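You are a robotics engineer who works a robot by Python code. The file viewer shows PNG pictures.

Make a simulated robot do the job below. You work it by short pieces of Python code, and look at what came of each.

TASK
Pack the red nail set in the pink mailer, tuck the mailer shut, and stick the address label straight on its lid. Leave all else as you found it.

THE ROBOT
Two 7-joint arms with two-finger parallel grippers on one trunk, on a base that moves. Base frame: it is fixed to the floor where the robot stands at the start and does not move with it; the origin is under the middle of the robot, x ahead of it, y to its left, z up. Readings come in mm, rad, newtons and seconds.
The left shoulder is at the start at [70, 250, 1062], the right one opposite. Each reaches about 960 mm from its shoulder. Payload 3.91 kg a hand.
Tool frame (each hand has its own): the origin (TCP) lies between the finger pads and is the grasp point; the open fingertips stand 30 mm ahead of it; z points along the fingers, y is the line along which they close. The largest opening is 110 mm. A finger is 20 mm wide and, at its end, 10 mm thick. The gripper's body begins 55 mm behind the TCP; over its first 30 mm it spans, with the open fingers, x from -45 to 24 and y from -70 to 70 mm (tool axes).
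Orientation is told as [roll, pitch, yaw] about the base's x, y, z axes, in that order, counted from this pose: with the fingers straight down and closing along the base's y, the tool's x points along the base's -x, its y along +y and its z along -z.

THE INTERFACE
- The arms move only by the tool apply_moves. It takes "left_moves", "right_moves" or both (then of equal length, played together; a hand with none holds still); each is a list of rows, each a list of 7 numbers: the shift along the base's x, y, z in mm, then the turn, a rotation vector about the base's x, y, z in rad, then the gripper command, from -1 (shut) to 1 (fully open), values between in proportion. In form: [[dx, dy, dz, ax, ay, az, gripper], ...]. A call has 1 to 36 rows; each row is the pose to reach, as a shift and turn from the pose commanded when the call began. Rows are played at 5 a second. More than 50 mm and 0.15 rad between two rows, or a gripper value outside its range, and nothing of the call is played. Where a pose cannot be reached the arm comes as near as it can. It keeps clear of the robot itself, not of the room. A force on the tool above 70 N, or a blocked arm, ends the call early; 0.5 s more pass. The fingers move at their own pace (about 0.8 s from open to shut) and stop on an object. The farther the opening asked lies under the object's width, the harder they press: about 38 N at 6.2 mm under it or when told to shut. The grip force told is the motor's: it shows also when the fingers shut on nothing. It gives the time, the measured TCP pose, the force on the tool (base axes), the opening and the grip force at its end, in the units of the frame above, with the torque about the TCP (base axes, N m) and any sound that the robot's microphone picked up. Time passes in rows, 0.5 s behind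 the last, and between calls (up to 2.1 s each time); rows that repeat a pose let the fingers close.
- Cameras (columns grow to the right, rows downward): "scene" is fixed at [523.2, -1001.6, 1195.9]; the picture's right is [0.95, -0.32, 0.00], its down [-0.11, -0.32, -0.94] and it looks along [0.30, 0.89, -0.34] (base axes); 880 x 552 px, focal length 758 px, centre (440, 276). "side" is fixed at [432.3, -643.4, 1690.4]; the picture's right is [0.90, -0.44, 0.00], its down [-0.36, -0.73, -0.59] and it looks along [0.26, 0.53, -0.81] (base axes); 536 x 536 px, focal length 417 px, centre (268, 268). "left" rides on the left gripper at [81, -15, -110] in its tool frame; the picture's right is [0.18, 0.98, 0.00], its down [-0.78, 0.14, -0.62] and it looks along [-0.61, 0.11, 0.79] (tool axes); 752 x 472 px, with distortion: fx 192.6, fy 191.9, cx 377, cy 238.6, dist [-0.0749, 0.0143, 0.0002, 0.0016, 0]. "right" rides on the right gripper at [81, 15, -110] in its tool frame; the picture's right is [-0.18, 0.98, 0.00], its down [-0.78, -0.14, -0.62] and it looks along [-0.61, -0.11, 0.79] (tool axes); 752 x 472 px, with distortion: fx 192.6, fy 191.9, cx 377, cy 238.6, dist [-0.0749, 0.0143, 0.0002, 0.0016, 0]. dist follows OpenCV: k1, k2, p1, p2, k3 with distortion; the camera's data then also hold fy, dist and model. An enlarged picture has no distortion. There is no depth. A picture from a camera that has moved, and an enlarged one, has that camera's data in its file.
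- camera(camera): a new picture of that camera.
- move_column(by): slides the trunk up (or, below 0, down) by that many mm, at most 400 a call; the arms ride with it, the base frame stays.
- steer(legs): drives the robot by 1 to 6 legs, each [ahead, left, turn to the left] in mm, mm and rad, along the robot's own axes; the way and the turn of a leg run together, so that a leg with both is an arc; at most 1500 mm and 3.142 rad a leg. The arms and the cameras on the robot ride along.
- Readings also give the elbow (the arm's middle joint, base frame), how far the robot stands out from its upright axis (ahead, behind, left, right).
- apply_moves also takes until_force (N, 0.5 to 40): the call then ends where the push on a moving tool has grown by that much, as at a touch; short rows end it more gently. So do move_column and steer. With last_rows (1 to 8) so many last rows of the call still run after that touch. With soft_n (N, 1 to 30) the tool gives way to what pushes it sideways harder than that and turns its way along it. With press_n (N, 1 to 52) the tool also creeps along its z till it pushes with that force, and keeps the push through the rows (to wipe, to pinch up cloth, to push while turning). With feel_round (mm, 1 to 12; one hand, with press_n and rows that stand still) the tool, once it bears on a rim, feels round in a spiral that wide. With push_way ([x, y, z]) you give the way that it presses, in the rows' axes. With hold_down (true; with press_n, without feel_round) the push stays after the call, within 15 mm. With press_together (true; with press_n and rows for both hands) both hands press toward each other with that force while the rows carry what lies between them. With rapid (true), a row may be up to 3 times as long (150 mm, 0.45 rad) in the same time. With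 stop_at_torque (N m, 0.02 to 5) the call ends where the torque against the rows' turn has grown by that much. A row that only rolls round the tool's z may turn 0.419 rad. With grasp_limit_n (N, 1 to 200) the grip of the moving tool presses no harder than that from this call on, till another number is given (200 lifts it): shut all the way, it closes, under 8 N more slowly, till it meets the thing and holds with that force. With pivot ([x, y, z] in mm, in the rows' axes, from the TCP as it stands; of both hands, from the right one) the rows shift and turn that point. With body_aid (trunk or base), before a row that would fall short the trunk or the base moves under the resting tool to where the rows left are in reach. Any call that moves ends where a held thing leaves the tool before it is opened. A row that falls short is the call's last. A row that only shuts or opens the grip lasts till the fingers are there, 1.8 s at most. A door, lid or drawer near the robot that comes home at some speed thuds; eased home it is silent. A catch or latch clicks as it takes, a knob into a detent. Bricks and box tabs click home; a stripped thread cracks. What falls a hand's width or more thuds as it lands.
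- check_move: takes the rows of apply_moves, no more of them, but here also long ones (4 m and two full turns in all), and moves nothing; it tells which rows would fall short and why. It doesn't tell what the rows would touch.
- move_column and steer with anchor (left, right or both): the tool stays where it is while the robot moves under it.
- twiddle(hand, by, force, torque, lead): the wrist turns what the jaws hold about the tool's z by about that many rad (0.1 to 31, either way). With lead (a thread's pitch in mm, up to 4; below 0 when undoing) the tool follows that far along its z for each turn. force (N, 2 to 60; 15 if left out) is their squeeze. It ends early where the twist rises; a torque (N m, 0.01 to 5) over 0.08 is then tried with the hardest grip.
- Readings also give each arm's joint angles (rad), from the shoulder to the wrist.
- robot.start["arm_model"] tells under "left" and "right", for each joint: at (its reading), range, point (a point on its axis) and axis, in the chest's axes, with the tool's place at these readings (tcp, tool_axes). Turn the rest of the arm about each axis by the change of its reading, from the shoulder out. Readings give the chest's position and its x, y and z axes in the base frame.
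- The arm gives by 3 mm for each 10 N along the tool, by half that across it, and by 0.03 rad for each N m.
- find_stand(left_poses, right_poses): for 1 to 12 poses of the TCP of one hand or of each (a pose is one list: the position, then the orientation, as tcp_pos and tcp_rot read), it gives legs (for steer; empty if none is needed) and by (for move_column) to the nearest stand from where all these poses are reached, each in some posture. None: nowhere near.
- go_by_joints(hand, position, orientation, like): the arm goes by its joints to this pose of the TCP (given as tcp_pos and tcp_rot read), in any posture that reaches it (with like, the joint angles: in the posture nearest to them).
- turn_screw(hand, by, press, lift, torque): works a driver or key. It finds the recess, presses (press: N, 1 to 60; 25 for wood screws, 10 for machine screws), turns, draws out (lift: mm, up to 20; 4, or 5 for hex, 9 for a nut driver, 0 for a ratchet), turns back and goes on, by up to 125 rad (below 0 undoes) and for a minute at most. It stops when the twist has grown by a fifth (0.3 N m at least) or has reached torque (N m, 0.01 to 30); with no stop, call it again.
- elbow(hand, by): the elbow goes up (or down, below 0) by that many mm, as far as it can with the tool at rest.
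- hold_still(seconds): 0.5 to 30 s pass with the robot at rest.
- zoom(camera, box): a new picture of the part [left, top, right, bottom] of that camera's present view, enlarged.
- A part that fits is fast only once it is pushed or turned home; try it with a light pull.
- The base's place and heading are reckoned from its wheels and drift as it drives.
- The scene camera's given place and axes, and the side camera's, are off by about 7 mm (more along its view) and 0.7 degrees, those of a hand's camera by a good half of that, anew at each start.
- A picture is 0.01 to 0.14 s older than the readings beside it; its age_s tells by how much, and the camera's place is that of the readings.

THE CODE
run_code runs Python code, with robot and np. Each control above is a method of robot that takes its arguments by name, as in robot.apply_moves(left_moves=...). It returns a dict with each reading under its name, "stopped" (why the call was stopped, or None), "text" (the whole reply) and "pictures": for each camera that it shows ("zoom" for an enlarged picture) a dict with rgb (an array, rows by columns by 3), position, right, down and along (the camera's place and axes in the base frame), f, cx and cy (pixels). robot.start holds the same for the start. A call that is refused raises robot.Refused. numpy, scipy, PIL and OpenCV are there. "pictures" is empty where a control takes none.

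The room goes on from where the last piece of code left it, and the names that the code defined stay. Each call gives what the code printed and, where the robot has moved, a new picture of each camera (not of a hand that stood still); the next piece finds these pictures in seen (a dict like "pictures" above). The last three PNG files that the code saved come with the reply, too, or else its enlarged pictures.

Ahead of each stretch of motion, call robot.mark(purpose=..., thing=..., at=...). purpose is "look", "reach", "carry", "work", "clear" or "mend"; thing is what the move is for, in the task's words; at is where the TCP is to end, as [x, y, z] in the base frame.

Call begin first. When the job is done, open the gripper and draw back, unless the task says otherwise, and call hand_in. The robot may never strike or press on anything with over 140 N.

Request:
begin()

```text
The code runs in /workdir/runs/start0.
time_s: 0.0
left_tcp_pos: [579.4, 404.2, 1056.6]
left_tcp_rot: [-0.002, 0.001, -0.001]
left_contact_force: [0.1, 0.3, 0.3]
left_moment: [-0.01, -0.02, 0.01]
left_grip_width: 110.0
left_gripper_force: 0.1
left_joint angles: [1.663, 1.025, -1.203, 1.621, 1.646, -2.012, 0.623]
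left_elbow: [288.6, 584.0, 1088.0]
right_tcp_pos: [491.1, -96.4, 1066.5]
right_tcp_rot: [-0.003, 0.0, -0.001]
right_contact_force: [-1.2, 0.3, -0.4]
right_moment: [-0.01, -0.02, 0.0]
right_grip_width: 110.0
right_gripper_force: 0.1
right_joint angles: [1.67, 0.511, -1.15, 1.887, -1.328, 1.984, -1.696]
right_elbow: [425.0, -431.1, 1103.5]
trunk travel left (down, up): [-497.0, 443.0]
robot x, y, heading: [-0.8, 2.8, 0.0]
stands out: [637.0, 290.0, 663.0, 507.0]
chest position: [4.7, 1.3, 1063.6]
chest axes: [[1.0, 0.0, -0.0039], [0.0, 1.0, -0.001], [0.0039, 0.001, 1.0]]
at 0 s; pictures: scene, right, left, side
```

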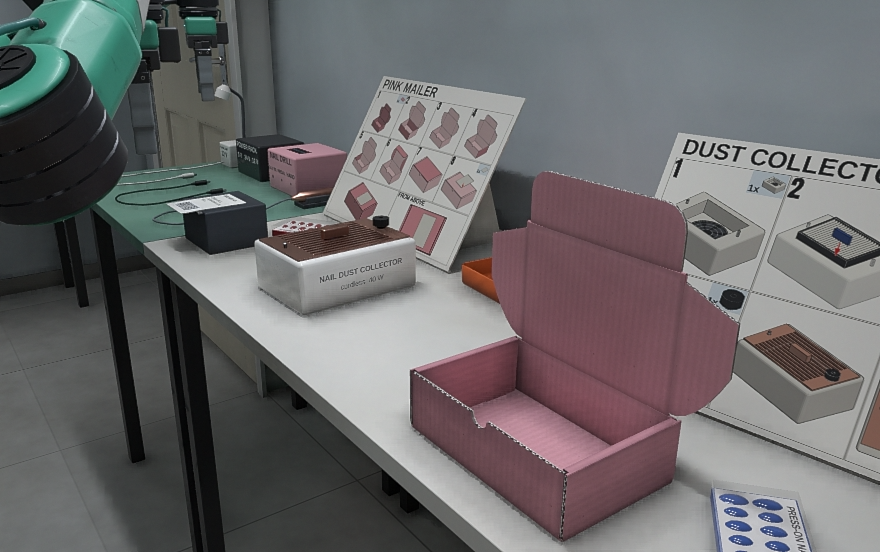

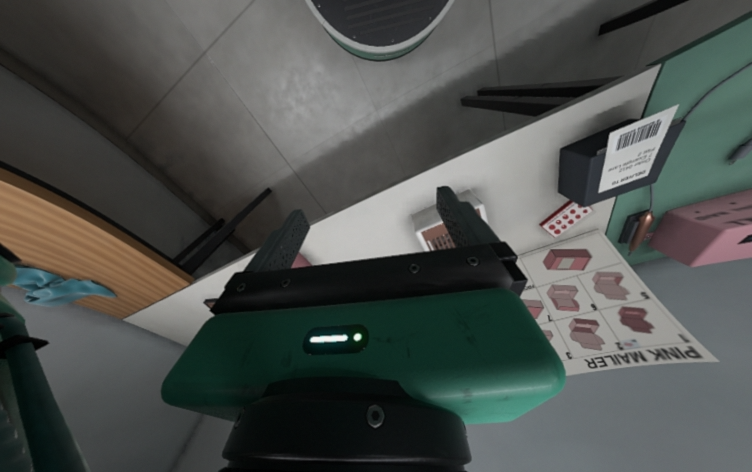

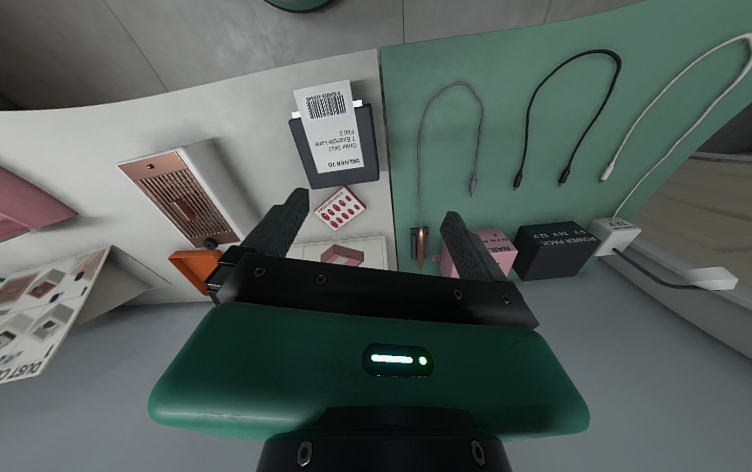

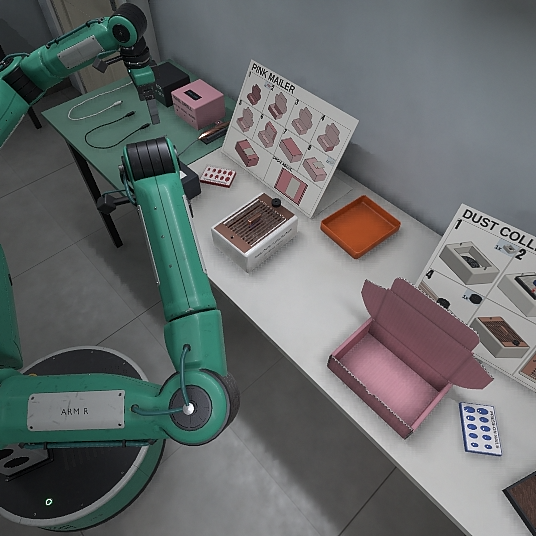

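```python
from PIL import Image
import cv2, os
print(os.getcwd())
print(robot.start.keys())
def Z(cam, box, name):
    r = robot.zoom(camera=cam, box=box)
    p = r['pictures']['zoom']
    Image.fromarray(p['rgb']).save(name)
    print(name, p['rgb'].shape, {k:v for k,v in p.items() if k!='rgb'})
    return p
z1=Z('scene',[320,65,540,285],'z1.png')
z2=Z('side',[215,50,375,220],'z2.png')
z3=Z('scene',[390,160,780,550],'z3.png')
```

```text
/workdir/runs/start0
dict_keys(['stopped', 'text', 'time_s', 'left_tcp_pos', 'left_tcp_rot', 'left_contact_force', 'left_moment', 'left_grip_width', 'left_gripper_force', 'left_joint angles', 'left_elbow', 'right_tcp_pos', 'right_tcp_rot', 'right_contact_force', 'right_moment', 'right_grip_width', 'right_gripper_force', 'right_joint angles', 'right_elbow', 'trunk travel left (down, up)', 'robot x, y, heading', 'stands out', 'chest position', 'chest axes', 'pictures', 'arm_model'])
z1.png (552, 880, 3) {'position': array([  523.2, -1001.6,  1195.9]), 'right': array([ 0.9485, -0.3169,  0.    ]), 'down': array([-0.1076, -0.3221, -0.9406]), 'along': array([ 0.2981,  0.8921, -0.3396]), 'f': 1902.7, 'cx': 465.1, 'cy': 529.4, 'age_s': 0.108}
z2.png (536, 536, 3) {'position': array([ 432.3, -643.4, 1690.4]), 'right': array([ 0.8981, -0.4399,  0.    ]), 'down': array([-0.3555, -0.7258, -0.5889]), 'along': array([ 0.259 ,  0.5289, -0.8082]), 'f': 1316.1, 'cx': 182.9, 'cy': 687.3, 'age_s': 0.101}
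z3.png (552, 880, 3) {'position': array([  523.2, -1001.6,  1195.9]), 'right': array([ 0.9485, -0.3169,  0.    ]), 'down': array([-0.1076, -0.3221, -0.9406]), 'along': array([ 0.2981,  0.8921, -0.3396]), 'f': 1073.3, 'cx': 257.2, 'cy': 164.2, 'age_s': 0.108}
at 0 s; pictures: z1.png, z2.png, z3.png
```

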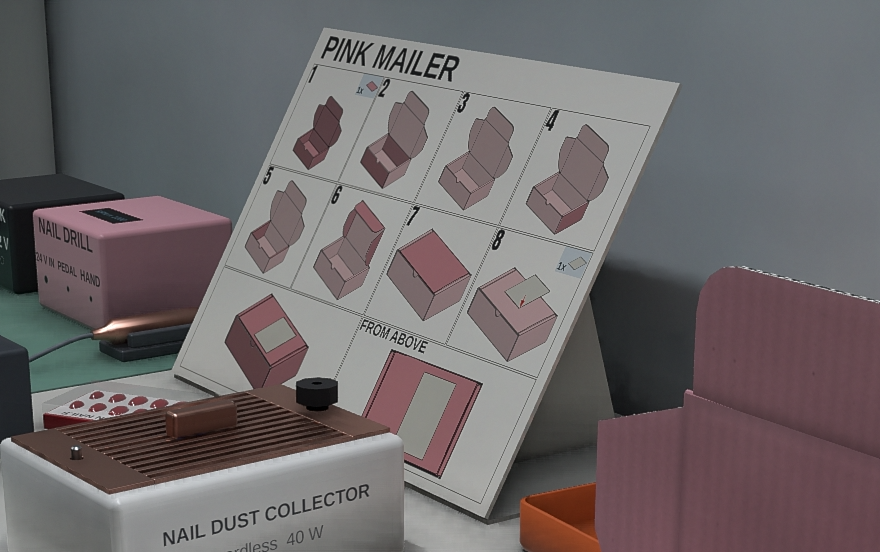

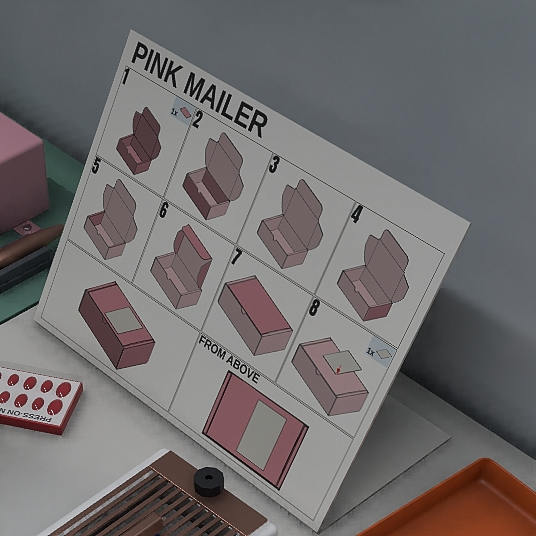

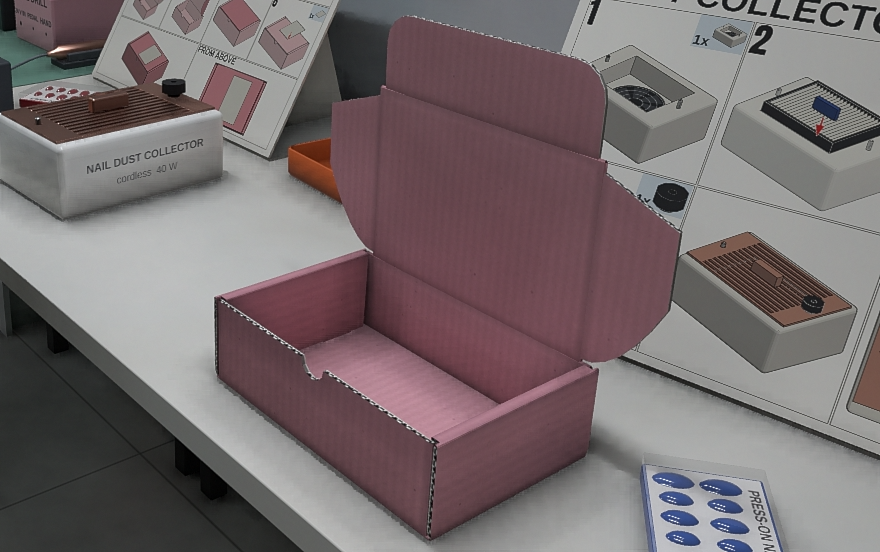

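```python
z1=Z('scene',[345,125,450,195],'z1.png')
z2=Z('scene',[395,150,495,260],'z2.png')
z3=Z('side',[225,110,335,220],'z3.png')
```

```text
z1.png (552, 880, 3) {'position': array([  523.2, -1001.6,  1195.9]), 'right': array([ 0.9485, -0.3169,  0.    ]), 'down': array([-0.1076, -0.3221, -0.9406]), 'along': array([ 0.2981,  0.8921, -0.3396]), 'f': 5979.8, 'cx': 775.1, 'cy': 1190.7, 'age_s': 0.108}
z2.png (552, 880, 3) {'position': array([  523.2, -1001.6,  1195.9]), 'right': array([ 0.9485, -0.3169,  0.    ]), 'down': array([-0.1076, -0.3221, -0.9406]), 'along': array([ 0.2981,  0.8921, -0.3396]), 'f': 3805.3, 'cx': 414.9, 'cy': 632.3, 'age_s': 0.108}
z3.png (536, 536, 3) {'position': array([ 432.3, -643.4, 1690.4]), 'right': array([ 0.8981, -0.4399,  0.    ]), 'down': array([-0.3555, -0.7258, -0.5889]), 'along': array([ 0.259 ,  0.5289, -0.8082]), 'f': 2033.9, 'cx': 209.5, 'cy': 769.9, 'age_s': 0.101}
at 0 s; pictures: z1.png, z2.png, z3.png
```

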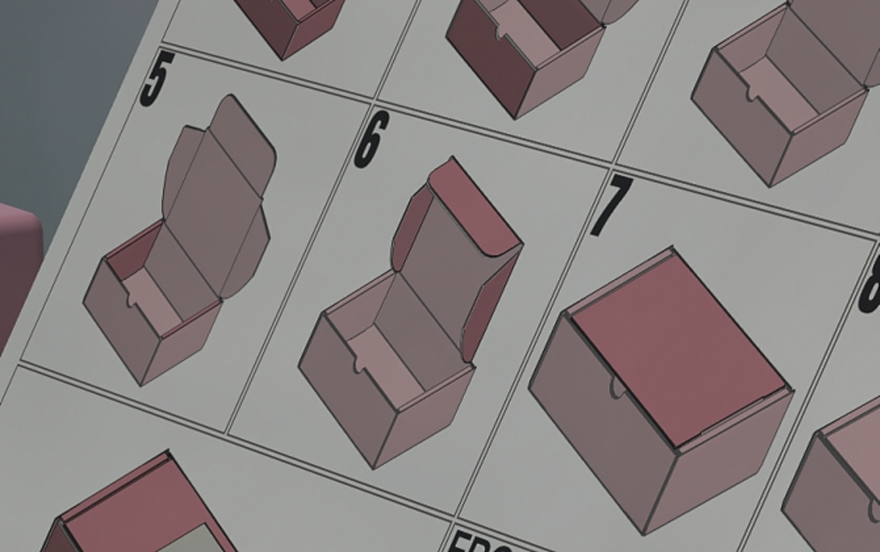

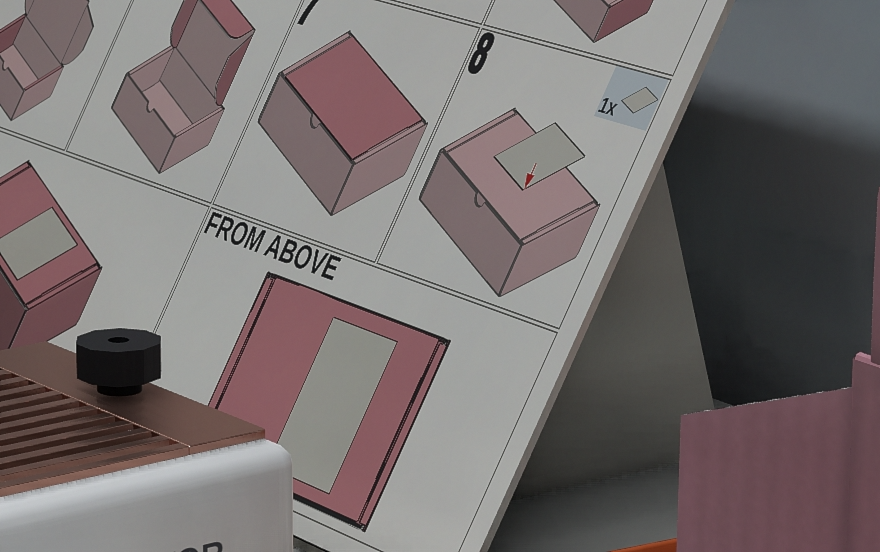

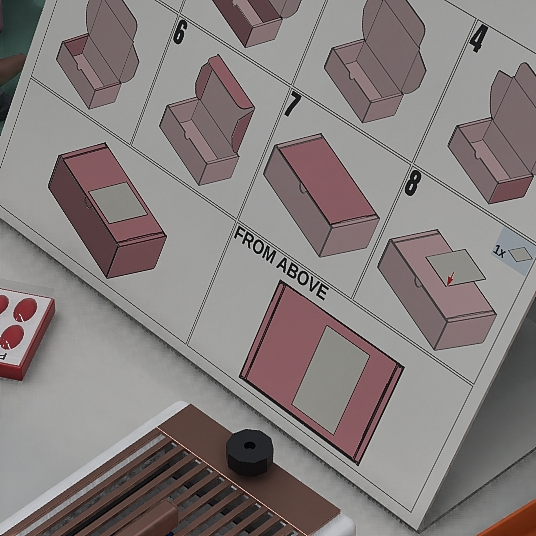

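```python
z4=Z('side',[315,265,505,455],'z4.png')
z5=Z('scene',[155,175,335,265],'z5.png')
z6=Z('left',[260,65,410,245],'z6.png')
```

```text
z4.png (536, 536, 3) {'position': array([ 432.3, -643.4, 1690.4]), 'right': array([ 0.8981, -0.4399,  0.    ]), 'down': array([-0.3555, -0.7258, -0.5889]), 'along': array([ 0.259 ,  0.5289, -0.8082]), 'f': 1177.5, 'cx': -132.6, 'cy': 8.5, 'age_s': 0.101}
z5.png (552, 880, 3) {'position': array([  523.2, -1001.6,  1195.9]), 'right': array([ 0.9485, -0.3169,  0.    ]), 'down': array([-0.1076, -0.3221, -0.9406]), 'along': array([ 0.2981,  0.8921, -0.3396]), 'f': 3707.3, 'cx': 1393.3, 'cy': 549.8, 'age_s': 0.108}
z6.png (472, 752, 3) {'position': array([ 498.2,  390. , 1167.5]), 'right': array([-0.1793,  0.9837, -0.0013]), 'down': array([0.7766, 0.1423, 0.6137]), 'along': array([ 0.6039,  0.1091, -0.7896]), 'f': 463.6, 'cx': 487.6, 'cy': 455.7, 'age_s': 0.104}
at 0 s; pictures: z4.png, z5.png, z6.png
```

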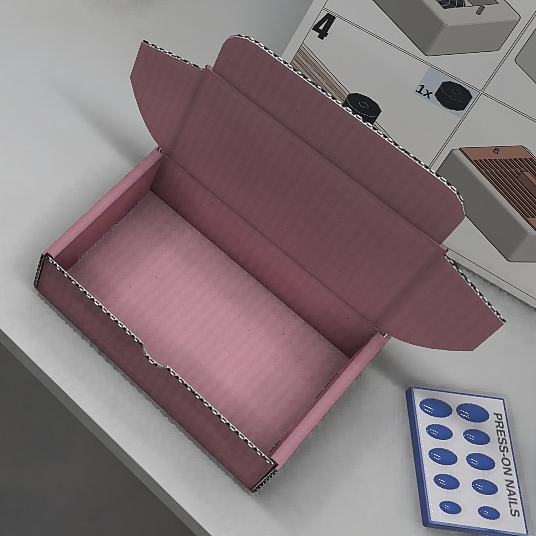

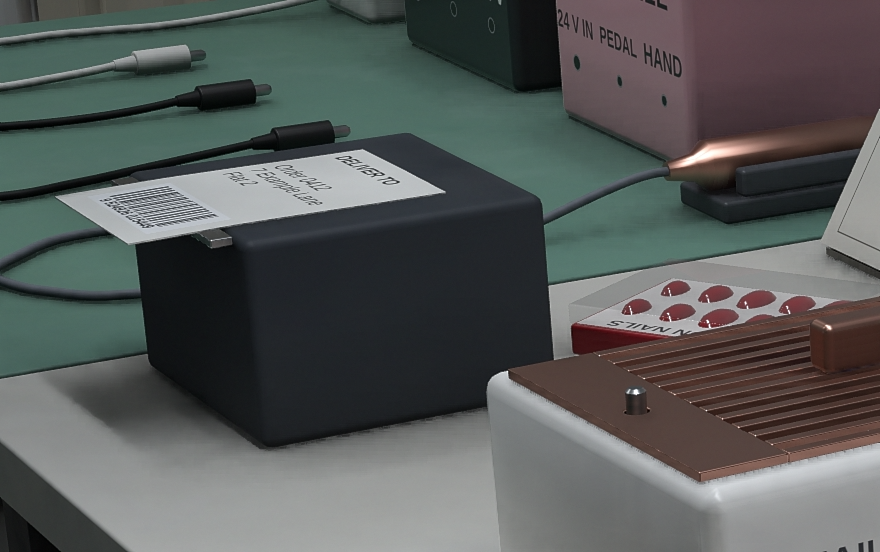

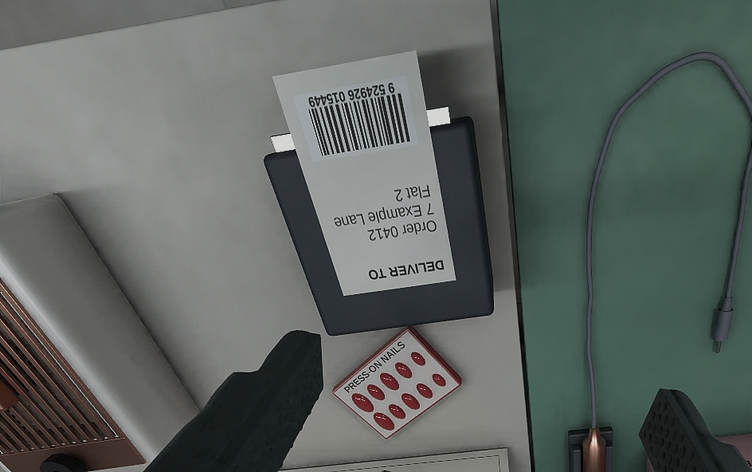

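```python
def Z(cam, box, name=None):
    r = robot.zoom(camera=cam, box=box)
    p = r['pictures']['zoom']
    if name: Image.fromarray(p['rgb']).save(name)
    return p
def ray(p,u,v):
    if 'dist' in p and p.get('dist') is not None:
        K=np.array([[p['f'],0,p['cx']],[0,p.get('fy',p['f']),p['cy']],[0,0,1]])
        q=cv2.undistortPointsIter(np.array([[[u,v]]],float),K,np.array(p['dist'],float),None,None,(3,100,1e-9))[0,0]
        x,y=q
    else:
        x=(u-p['cx'])/p['f']; y=(v-p['cy'])/p['f']
    d=np.array(p['right'])*x+np.array(p['down'])*y+np.array(p['along'])
    return np.array(p['position'],float), d/np.linalg.norm(d)
def onz(p,u,v,z):
    o,d=ray(p,u,v); return o+d*(z-o[2])/d[2]
def tri(*obs):
    A=np.zeros((3,3));b=np.zeros(3);rs=[]
    for p,u,v in obs:
        o,d=ray(p,u,v);M=np.eye(3)-np.outer(d,d);A+=M;b+=M@o;rs.append((o,M))
    X=np.linalg.solve(A,b)
    return X,[round(float(np.linalg.norm(M@(X-o))),1) for o,M in rs]
def proj(p,X):
    d=np.array(X,float)-np.array(p['position'])
    x=d@p['right']/(d@p['along']);y=d@p['down']/(d@p['along'])
    if 'dist' in p and p.get('dist') is not None:
        k1,k2,p1,p2,k3=p['dist'];r2=x*x+y*y;s=1+k1*r2+k2*r2*r2+k3*r2**3
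        x,y=x*s+2*p1*x*y+p2*(r2+2*x*x),y*s+p1*(r2+2*y*y)+2*p2*x*y
        return np.array([p['cx']+p['f']*x,p['cy']+p.get('fy',p['f'])*y]).T
    return np.array([p['cx']+p['f']*x,p['cy']+p['f']*y]).T
np.set_printoptions(precision=2,suppress=True,linewidth=160)
a1=Z('scene',[400,320,580,440],'a1.png')
a2=Z('scene',[520,400,720,545],'a2.png')
a3=Z('scene',[480,160,760,345],'a3.png')
print({k:v for k,v in robot.start['pictures']['left'].items() if k!='rgb'})
print(robot.start['arm_model'])
```

```text
{'position': array([ 498.2,  390. , 1167.5]), 'right': array([-0.18,  0.98, -0.  ]), 'down': array([0.78, 0.14, 0.61]), 'along': array([ 0.6 ,  0.11, -0.79]), 'f': 192.6, 'cx': 377.0, 'cy': 238.6, 'fy': 191.9, 'dist': array([-0.07,  0.01,  0.  ,  0.  ,  0.  ]), 'model': 'radial', 'age_s': 0.104}
{'left': {'at': [1.6633, 1.02451, -1.20306, 1.62141, 1.64637, -2.01167, 0.62291], 'range': [[-1.15192, 2.96706], [-0.40143, 2.56563], [-2.56563, 2.56563], [0.03491, 2.51327], [-2.86234, 2.86234], [-2.00713, 2.00713], [-3.00197, 3.00197]], 'point': [[65.8, 173.4, 0.8], [65.8, 249.0, 0.8], [127.9, 351.5, 6.9], [287.8, 581.0, 29.8], [385.6, 535.1, 82.3], [569.7, 402.3, 190.8], [570.1, 402.3, 135.8]], 'axis': [[0.0, -1.0, -0.001], [-0.0962, -0.001, 0.9954], [-0.5171, -0.8544, -0.0508], [0.3955, -0.1859, -0.8994], [-0.7319, 0.5279, -0.4309], [-0.5832, -0.8123, -0.0047], [-0.0066, -0.0011, 1.0]], 'slides': [False, False, False, False, False, False, False], 'tcp': [571.0, 402.5, 0.8], 'tool_axes': [[-1.0, -0.0003, -0.0066], [-0.0003, 1.0, 0.001], [0.0066, 0.0011, -1.0]]}, 'right': {'at': [1.67063, 0.51156, -1.15035, 1.88653, -1.32872, 1.98374, -1.69698], 'range': [[-1.15192, 2.96706], [-0.40143, 2.56563], [-2.56563, 2.56563], [0.03491, 2.51327], [-2.86234, 2.86234], [-2.00713, 2.00713], [-3.00197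, 3.00197]], 'point': [[65.8, -175.4, 0.4], [65.8, -251.0, 0.4], [169.9, -309.8, 11.1], [420.8, -431.0, 45.4], [453.2, -327.8, 97.6], [481.6, -99.3, 198.9], [482.0, -99.2, 143.9]], 'axis': [[0.0, -1.0, -0.001], [0.1036, 0.001, -0.9946], [0.8673, -0.4896, 0.0899], [-0.2933, -0.3568, 0.887], [0.1131, 0.9083, 0.4027], [-0.9919, 0.1265, -0.0068], [0.0069, 0.0007, -1.0]], 'slides': [False, False, False, False, False, False, False], 'tcp': [482.9, -99.1, 8.9], 'tool_axes': [[-1.0, 0.0006, -0.0069], [0.0006, 1.0, 0.0007], [0.0069, 0.0007, -1.0]]}}
at 0 s; pictures: a1.png, a2.png, a3.png
```

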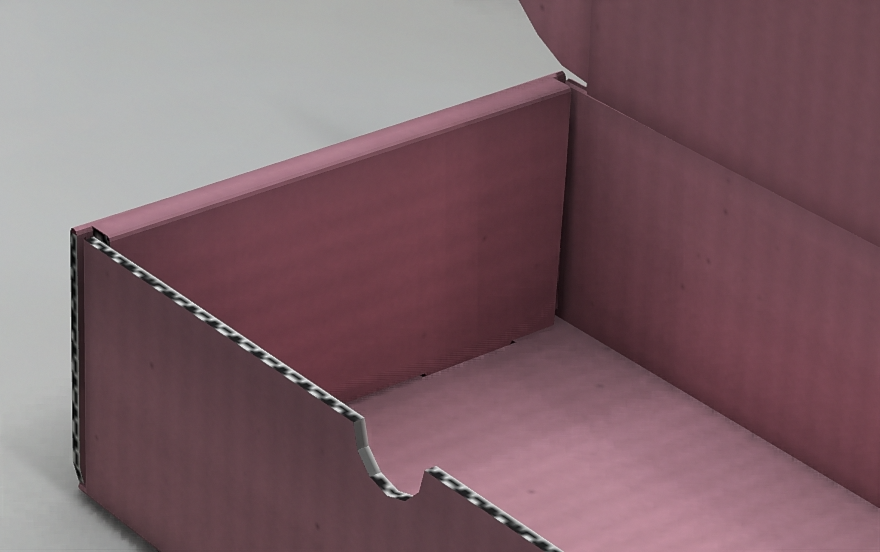

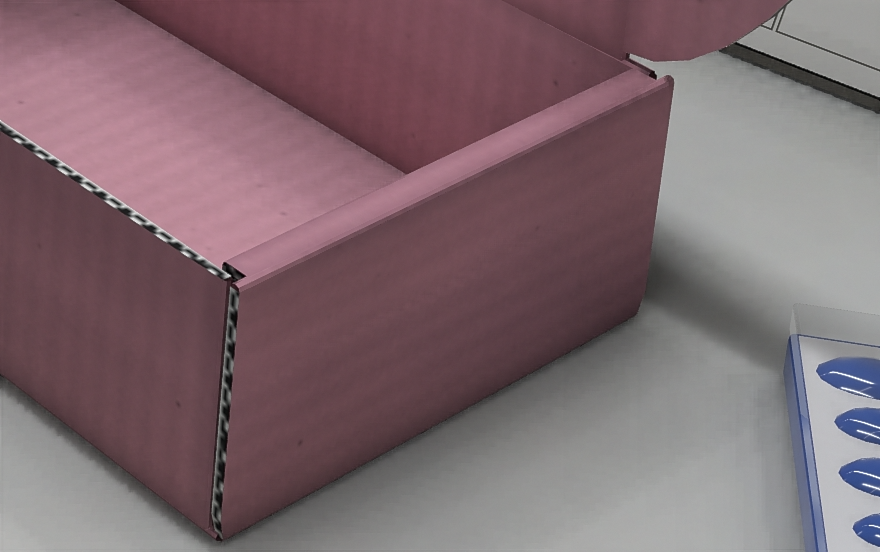

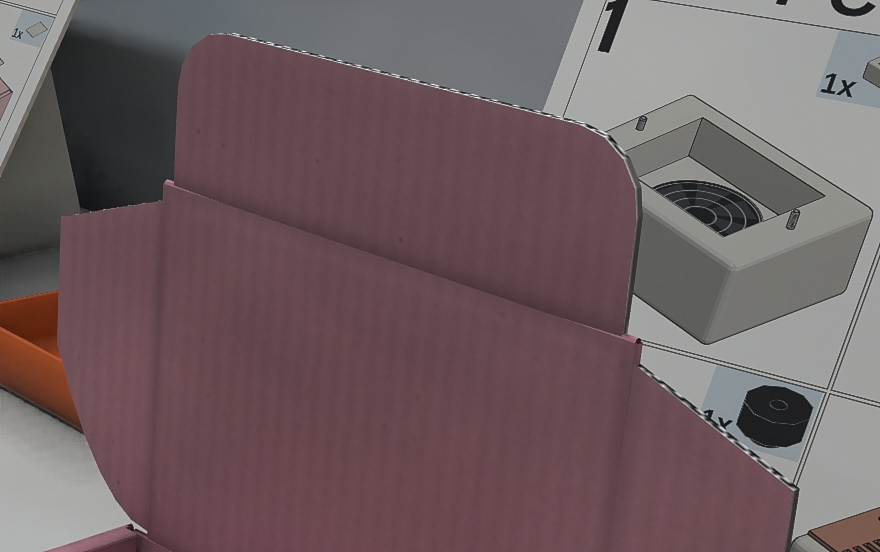

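```python
b1=Z('side',[320,270,420,370],'b1.png')
b2=Z('side',[400,310,500,410],'b2.png')
b3=Z('side',[355,360,455,460],'b3.png')
```

```text
at 0 s; pictures: b1.png, b2.png, b3.png
```

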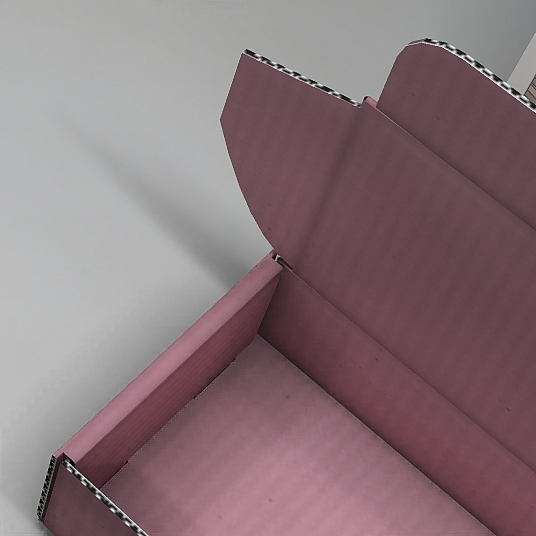

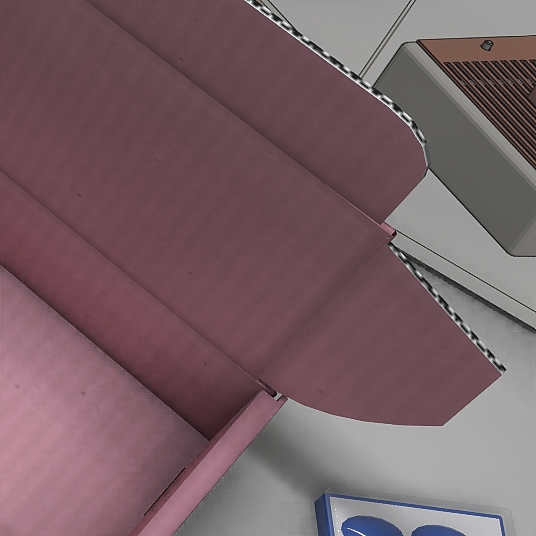

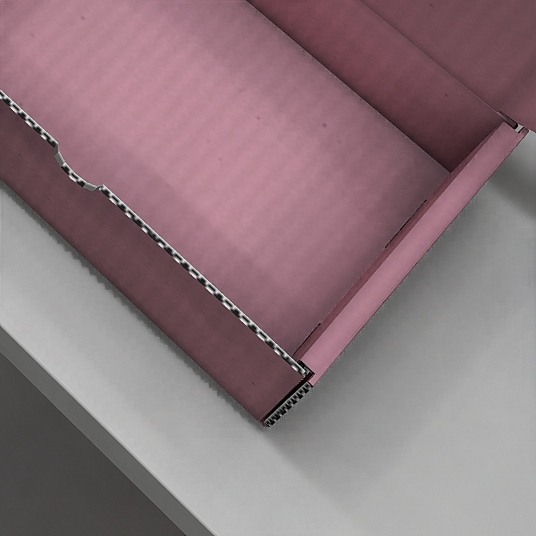

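```python
pts={
'FLtop':[(a1,73,229),(b1,54,456)],
'FLbot':[(a1,80,487),(b1,39,519)],
'BLtop':[(a1,560,72),(b1,273,253)],
'FRtop':[(a2,237,287),(b3,313,386)],
'FRbot':[(a2,219,540),(b3,267,427)],
'BRtop':[(a2,672,77),(b3,526,131),],
'lidL':[(a3,166,181),(b1,366,97)],
'lidR':[(a3,640,340),(b2,396,233)],
'wingLtip':[(a3,62,216),(b1,244,51)],
'wingRtip':[(a3,797,488),(b2,504,372)],
'wingLroot':[(a3,162,201),(b1,361,105)],
'wingRroot':[(a3,640,366),(b2,390,244)],
'notchL':[(a1,360,418),(b3,57,146)],
'notchR':[(a1,429,468),(b3,101,187)],
'floorBL':[(a1,556,316),(b1,258,334)],
'wingL2':[(a3,58,340),(b1,220,120)],
}
P={}
for k,o in pts.items():
    P[k],e=tri(*o);print(k,P[k],e)
c1=Z('side',[190,150,250,200],'c1.png')
c2=Z('right',[525,90,705,250],'c2.png')
c3=Z('left',[300,175,380,240],'c3.png')
```

```text
FLtop [ 710.36 -365.45  861.61] [5.1, 5.1]
FLbot [ 710.97 -366.42  799.75] [5.3, 5.3]
BLtop [ 839.64 -327.2   863.19] [5.6, 5.6]
FRtop [ 772.47 -570.33  861.13] [4.3, 4.3]
FRbot [ 772.95 -569.42  799.31] [4.5, 4.5]
BRtop [ 902.55 -530.07  861.91] [4.9, 4.9]
lidL [ 843.89 -336.39  992.46] [5.5, 5.5]
lidR [ 900.21 -518.78  991.31] [5.2, 5.2]
wingLtip [ 827.7  -287.16  968.06] [6.2, 6.2]
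wingRtip [ 915.04 -568.74  966.02] [4.9, 4.9]
wingLroot [ 843.7  -335.39  985.44] [6.1, 6.1]
wingRroot [ 900.49 -519.72  984.08] [5.1, 5.1]
notchL [ 739.76 -457.14  860.77] [4.6, 4.6]
notchR [ 745.84 -477.43  860.22] [4.6, 4.6]
floorBL [ 838.33 -335.82  804.77] [6.9, 6.9]
wingL2 [ 826.24 -288.56  921.55] [5.6, 5.6]
at 0 s; pictures: c1.png, c2.png, c3.png
```

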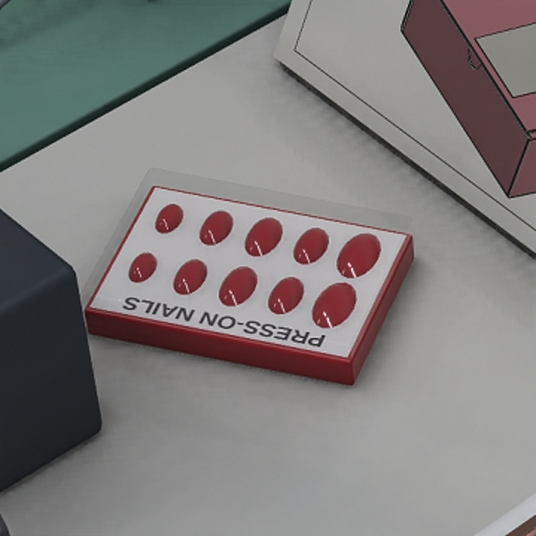

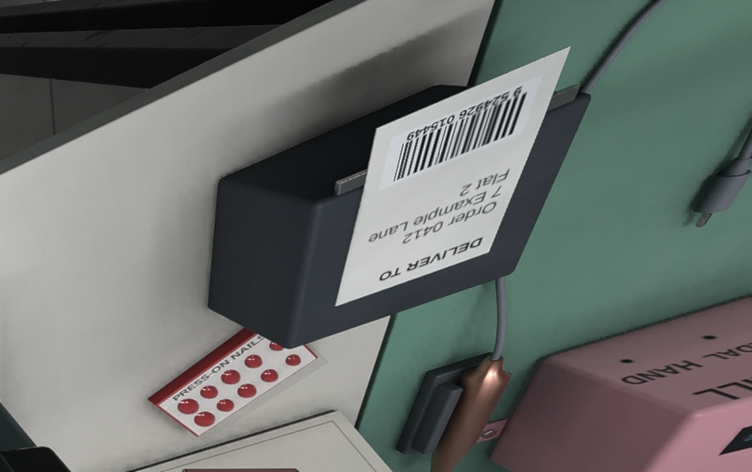

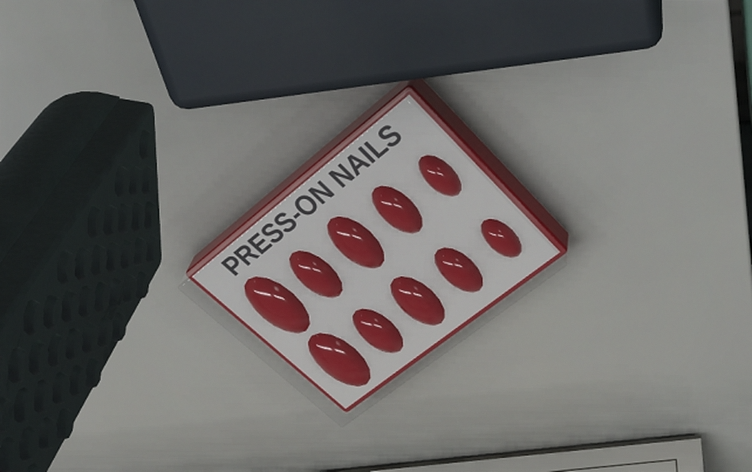

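```python
d1=Z('scene',[110,10,250,180],'d1.png')
d2=Z('side',[110,55,200,145],'d2.png')
d3=Z('left',[0,120,230,280],'d3.png')
for s in ['left','right']:
    print(s, robot.start[s+'_tcp_pos'], proj(d1,robot.start[s+'_tcp_pos']), proj(d2,robot.start[s+'_tcp_pos']))
```

```text
left [579.4, 404.2, 1056.6] [551.6  251.33] [201.07 279.47]
right [491.1, -96.4, 1066.5] [356.19 377.04] [ 363.71 1113.28]
at 0 s; pictures: d1.png, d2.png, d3.png
```

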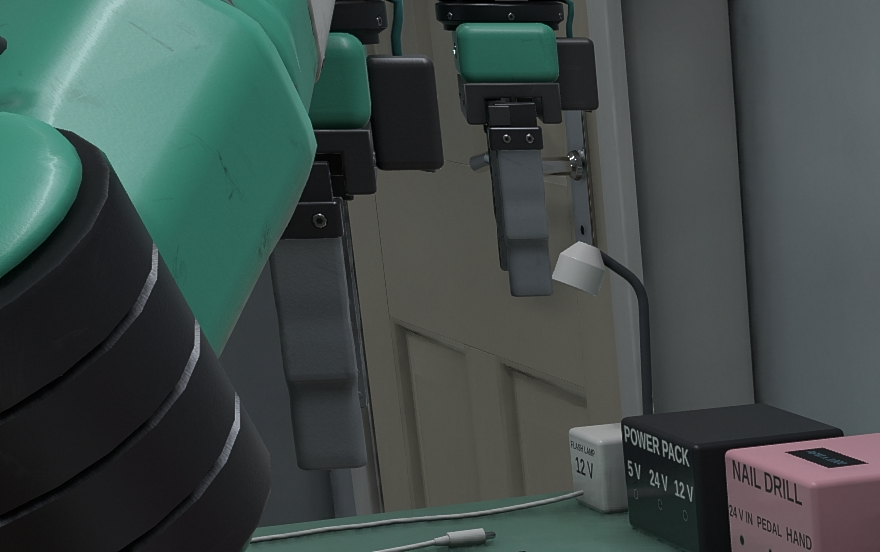

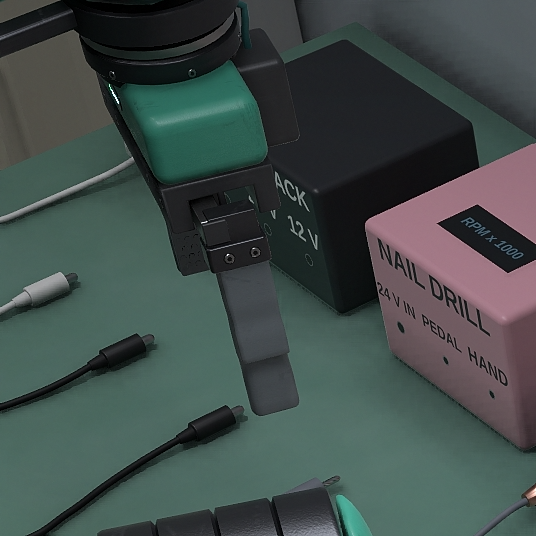

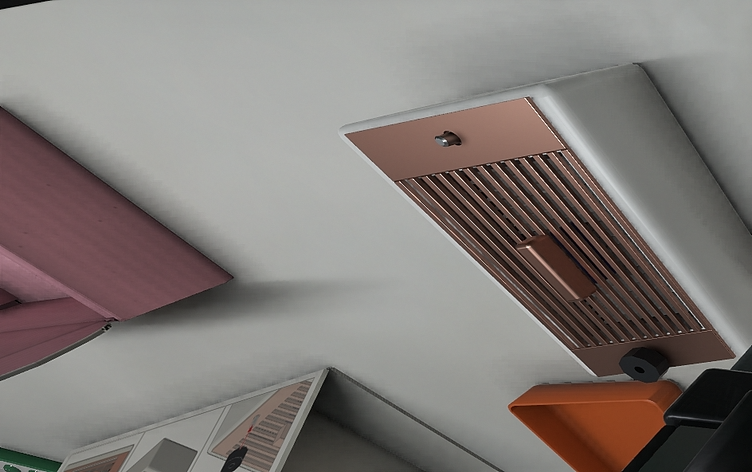

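```python
e1=Z('scene',[245,200,425,320],'e1.png')
e2=Z('side',[205,180,305,280],'e2.png')
e3=Z('right',[500,220,730,390],'e3.png')
```

```text
at 0 s; pictures: e1.png, e2.png, e3.png
```

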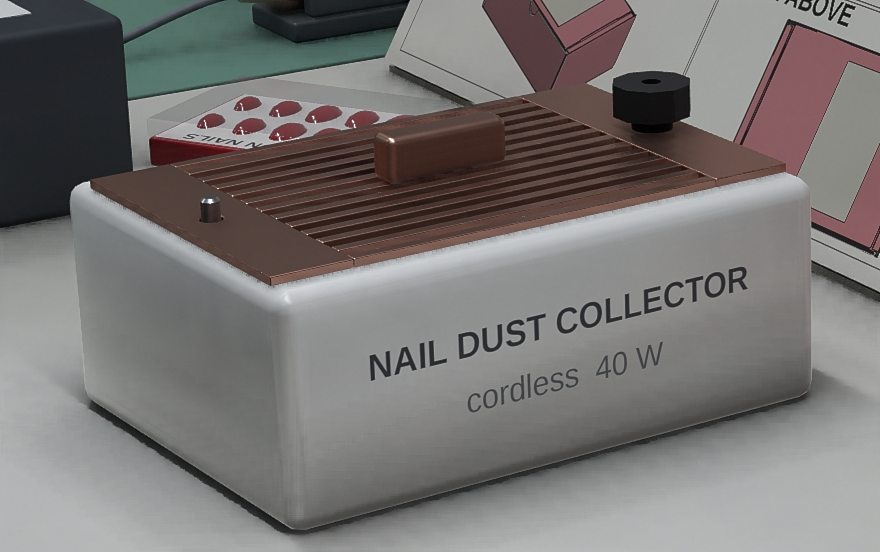

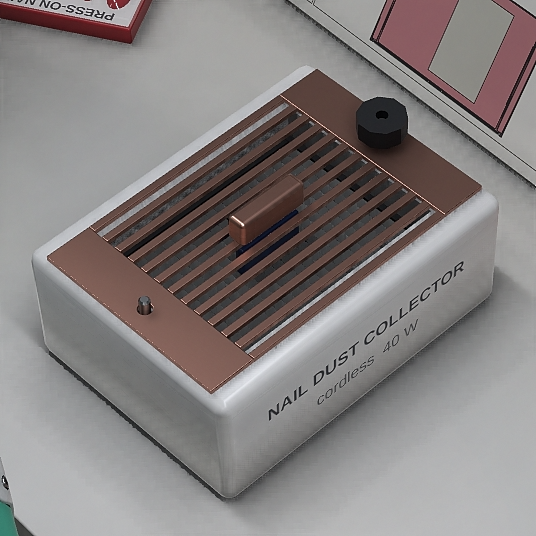

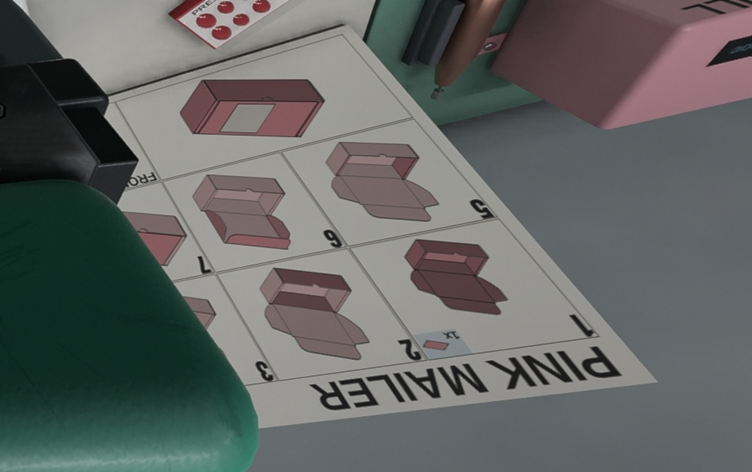

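```python
f1=Z('left',[225,170,525,310],'f1.png')
f2=Z('right',[225,170,525,310],'f2.png')
f3=Z('scene',[320,65,540,285],'f3.png')
f4=Z('side',[215,50,375,220])
from scipy.spatial.transform import Rotation as Rot
R0=np.diag([-1.,1,-1])
def Rtool(rpy): return Rot.from_euler('xyz',rpy).as_matrix()@R0
def rpy_of(R): return Rot.from_matrix(R@R0).as_euler('xyz')
for s,f in [('left',f1),('right',f2)]:
    R=Rtool(robot.start[s+'_tcp_rot']);t=np.array(robot.start[s+'_tcp_pos'])
    for x in (10,-10):
        for y in (-55,55):
            print(s,x,y,proj(f,t+R@[x,y,30]))
```

```text
left 10 -55 [221.83 119.24]
left 10 55 [539.76 171.88]
left -10 -55 [223.69 171.58]
left -10 55 [519.39 216.89]
right 10 -55 [229.14 169.14]
right 10 55 [548.33 116.46]
right -10 -55 [249.27 214.5 ]
right -10 55 [546.04 169.11]
at 0 s; pictures: f1.png, f2.png, f3.png
```

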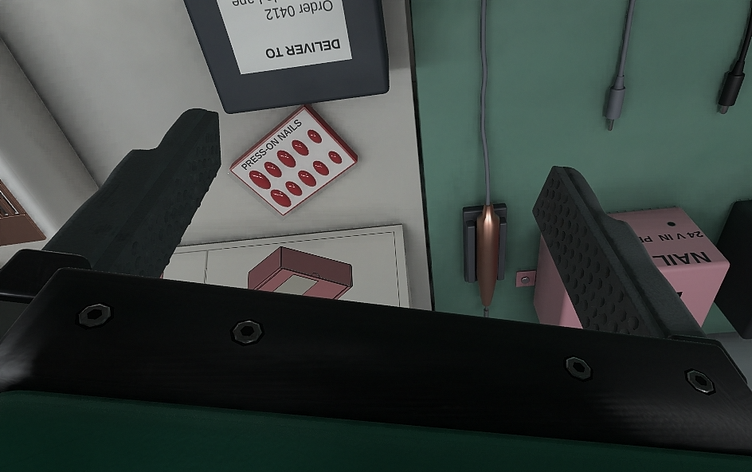

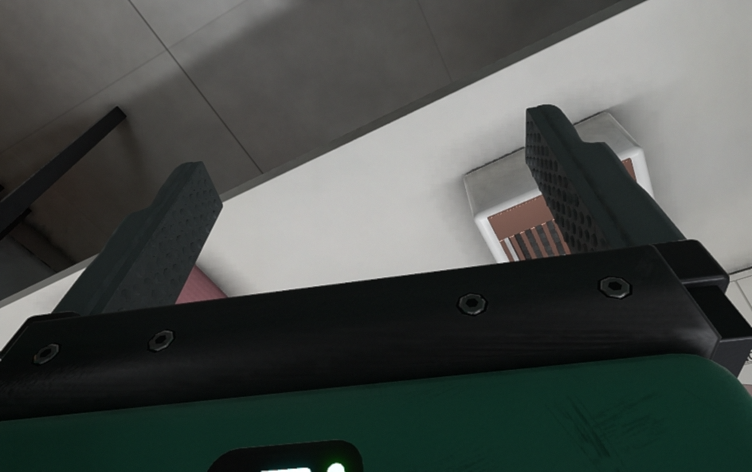

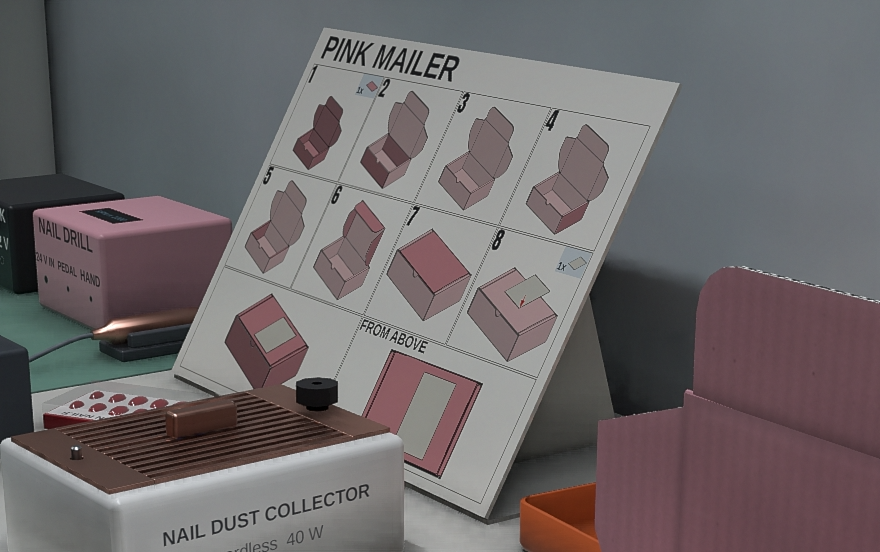

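```python
from scipy.optimize import least_squares
for p in [a1,a2,a3,d1,e1,f3,z5]: p['cam']='scene'
for p in [b1,b2,b3,c1,d2,e2,f4,z4]: p['cam']='side'
for p in [c3,d3,f1,z6]: p['cam']='left'
for p in [c2,e3,f2]: p['cam']='right'
def Z(cam, box, name=None):
    r = robot.zoom(camera=cam, box=[int(round(b)) for b in box])
    p = r['pictures']['zoom'];p['cam']=cam
    if name: Image.fromarray(p['rgb']).save(name)
    return p
CAMS=['scene','side','left','right']
CORR={c:np.zeros(6) for c in CAMS}
def cor(p,c=None):
    c=CORR[p['cam']] if c is None else c
    R=np.array([p['right'],p['down'],p['along']]).T
    U,_,Vt=np.linalg.svd(R);R=U@Vt
    R2=R@Rot.from_rotvec(c[:3]).as_matrix()
    q=dict(p);q['position']=np.array(p['position'])+R@c[3:];q['right'],q['down'],q['along']=R2.T
    return q
pts.update({
'BLbot':[(d3,234,277)],
'dcFL':[(e1,90,179),(e2,47,258),(d3,527,97),(f2,633,158)][:3],
'dcFR':[(e1,272,278),(e2,211,391),(d3,344,134),(f2,487,217)],
'dcBR':[(e1,785,162),(e2,481,187),(d3,598,377)],
'dcBL':[(e2,317,68),(d3,736,358)],
'knob':[(e1,652,81),(e2,382,114),(d3,640,369)],
'labFL':[(z5,55,196),(z6,415,50),(c2,570,46)],
'labFR':[(z5,128,244),(z6,272,76),(c2,377,128)],
'labBR':[(z5,446,191),(z6,343,296),(c2,335,306)],
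'labBL':[(z5,363,149),(z6,456,280),(c2,490,252)],
'nFL':[(c1,86,309),(c3,411,84),(z5,571,324)],
'nFR':[(c1,351,360),(c3,187,276),(c2,158,405)],
'nBR':[(c1,413,234),(c3,346,412),(c2,198,436)],
'nBL':[(c1,154,185),(c3,567,252),(c2,319,357)],
'bdTL':[(f3,324,28),(f4,131,30),(e3,657,381)],
'bdTR':[(f3,679,83),(f4,469,222)],
'bdBL':[(f3,173,373),(f4,34,316),(e3,343,26),(c3,701,438)],
'bdBR':[(f3,486,517),(f4,316,530)],
'h1':[(z5,577,62),(d2,401,327)],
'h2':[(z5,620,81),(d2,446,360),(c2,718,341)],
'h3':[(z5,665,101),(d2,492,395),(c2,627,362)],
})
del pts['BLbot']
def tp(s,v,r=robot.start): return np.array(r[s+'_tcp_pos'])+Rtool(r[s+'_tcp_rot'])@np.array(v,float)
known=[(f1,219,112,tp('left',[10,-55,30]),1.0),(f1,221,165,tp('left',[-10,-55,30]),1.0),(f1,553,166,tp('left',[10,55,30]),1.0),(f1,532,212,tp('left',[-10,55,30]),1.0),
(f2,203,162,tp('right',[10,-55,30]),1.0),(f2,222,206,tp('right',[-10,-55,30]),1.0),(f2,527,108,tp('right',[10,55,30]),1.0),(f2,526,160,tp('right',[-10,55,30]),1.0),
(d1,332,469,tp('right',[0,-62,30]),1.0),(d1,532,296,tp('left',[0,-62,30]),1.0),(d2,277,412,tp('left',[0,-62,30]),1.5)]
def BA(pts,known,show=True):
    keys=list(pts)
    X0=np.array([tri(*[(cor(p),u,v) for p,u,v in pts[k]])[0] for k in keys])
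    def res(x):
        C={c:x[6*i:6*i+6] for i,c in enumerate(CAMS)};X=x[24:].reshape(-1,3);r=[];cache={}
        def g(p):
            if id(p) not in cache: cache[id(p)]=cor(p,C[p['cam']])
            return cache[id(p)]
        for k,Xk in zip(keys,X):
            for p,u,v in pts[k]:
                q=g(p);dep=(Xk-q['position'])@q['along']
                r+=list((proj(q,Xk)-[u,v])*dep/q['f']/0.5)
        for p,u,v,Xk,s in known:
            q=g(p);dep=(Xk-q['position'])@q['along']
            r+=list((proj(q,Xk)-[u,v])*dep/q['f']/s)
        for c in CAMS:
            s=1 if c in('scene','side') else .55
            r+=list(C[c][:3]/(0.008*s))+list(C[c][3:]/(np.array([4.5,4.5,7])*s))
        # level constraints
        ix={k:i for i,k in enumerate(keys)}
        for a,b in [('FLtop','FRtop'),('BLtop','BRtop'),('FLtop','BLtop'),('labFL','labBR'),('labFR','labBL'),('dcFL','dcBR'),('dcFR','dcBL')]:
            if a in ix and b in ix: r.append((X[ix[a],2]-X[ix[b],2])/0.6)
        return np.array(r)
    x0=np.concatenate([CORR[c] for c in CAMS]+[X0.ravel()])
    s=least_squares(res,x0,x_scale='jac')
    for i,c in enumerate(CAMS): CORR[c]=s.x[6*i:6*i+6];print(c,np.degrees(CORR[c][:3]),CORR[c][3:])
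    print('cost',s.cost,len(s.fun))
    cov=np.linalg.inv(s.jac.T@s.jac);sd=np.sqrt(np.diag(cov))[24:].reshape(-1,3)
    for k,sdk in zip(keys,sd):
        P[k],e=tri(*[(cor(p),u,v) for p,u,v in pts[k]])
        if show: print(k,P[k],e,sdk)
BA(pts,known)
for p,u,v,X,s in known: print(p['cam'],proj(cor(p),X)-[u,v])
```

```text
scene [-0.37  0.62  0.03] [ 2.39  6.21 -7.02]
side [-0.08 -0.35 -0.22] [ 0.19  1.32 -3.54]
left [-0.39 -0.09  0.46] [-2.06  0.25  5.47]
right [ 0.27 -0.15 -0.5 ] [9.26 3.76 1.4 ]
cost 124.80603037635579 233
FLtop [ 717.18 -359.83  842.42] [0.2, 0.2] [1.16 1.47 1.33]
FLbot [ 717.96 -360.54  778.28] [0.1, 0.1] [1.23 1.53 1.46]
BLtop [ 850.83 -319.81  842.62] [0.4, 0.4] [1.4  1.48 1.36]
FRtop [ 780.63 -570.15  842.88] [0.1, 0.1] [1.51 1.87 1.41]
FRbot [ 781.46 -569.04  778.49] [0.2, 0.2] [1.56 1.95 1.68]
BRtop [ 915.12 -528.61  842.38] [0.3, 0.3] [1.77 1.84 1.46]
lidL [ 854.7  -329.78  976.38] [0.1, 0.1] [1.43 1.44 1.28]
lidR [ 911.86 -517.4   976.46] [0.2, 0.2] [1.76 1.76 1.51]
wingLtip [ 838.38 -278.87  950.77] [0.2, 0.2] [1.35 1.38 1.25]
wingRtip [ 927.14 -568.63  950.58] [0.0, 0.0] [1.85 1.88 1.59]
wingLroot [ 854.56 -328.69  969.1 ] [0.4, 0.4] [1.43 1.44 1.29]
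wingRroot [ 912.18 -518.34  968.99] [0.2, 0.2] [1.76 1.76 1.52]
notchL [ 747.17 -454.05  842.1 ] [0.2, 0.2] [1.34 1.65 1.45]
notchR [ 753.38 -474.86  841.62] [0.0, 0.0] [1.37 1.69 1.48]
floorBL [ 849.76 -328.33  781.92] [0.9, 0.9] [1.46 1.53 1.54]
wingL2 [ 836.97 -280.2   902.76] [0.4, 0.4] [1.35 1.4  1.31]
dcFL [619.91  83.65 856.45] [0.6, 0.6, 0.3] [0.69 0.69 0.84]
dcFR [659.4  -29.33 856.29] [0.6, 0.4, 0.3, 0.2] [0.78 0.66 0.89]
dcBR [836.59  32.1  856.43] [0.2, 0.7, 0.5] [1.08 0.82 0.97]
dcBL [797.84 145.97 856.21] [0.0, 0.0] [1.   0.73 0.94]
knob [806.11  85.18 872.54] [0.3, 0.4, 0.4] [0.98 0.75 0.94]
labFL [492.41 350.52 853.91] [0.4, 0.2, 0.4] [0.62 0.68 0.88]
labFR [515.36 278.56 853.5 ] [0.2, 0.1, 0.2] [0.59 0.63 0.84]
labBR [624.2  312.96 854.46] [0.1, 0.4, 0.3] [0.67 0.62 0.86]
labBL [601.1  385.82 854.43] [0.1, 0.2, 0.2] [0.68 0.7  0.9 ]
nFL [668.17 350.77 790.01] [0.5, 0.6, 0.2] [0.81 0.77 1.06]
nFR [742.61 285.97 790.56] [0.6, 0.2, 0.7] [0.93 0.72 1.08]
nBR [788.05 337.13 789.64] [0.4, 0.2, 0.5] [1.04 0.83 1.15]
nBL [713.77 402.37 789.92] [0.1, 0.3, 0.4] [0.94 0.89 1.19]
bdTL [ 927.76  505.28 1041.97] [0.5, 0.7, 0.6] [1.49 1.81 1.11]
bdTR [1051.22  103.64 1041.89] [0.1, 0.1] [1.8  1.64 1.29]
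bdBL [784.67 459.44 782.59] [0.7, 3.4, 2.6, 0.8] [1.08 1.07 1.25]
bdBR [908.04  61.17 781.13] [0.6, 0.6] [1.37 1.39 1.47]
h1 [718.71 711.75 809.07] [0.0, 0.0] [1.21 2.62 1.65]
h2 [732.57 668.55 809.64] [1.1, 1.0, 2.0] [1.19 2.16 1.54]
h3 [745.71 623.65 808.35] [0.2, 0.2, 0.1] [1.17 1.96 1.48]
left [2.73 0.24]
left [3.19 1.91]
left [-1.32 -1.48]
left [-1.94 -0.55]
right [ 0.49 -3.43]
right [ 3.21 -0.81]
right [-3.49 -0.82]
right [-3.14  1.18]
scene [ 1.21 -4.51]
scene [ 0.47 -0.67]
side [ 1.12 -3.54]
at 0 s; pictures: none, as the robot has not moved
```

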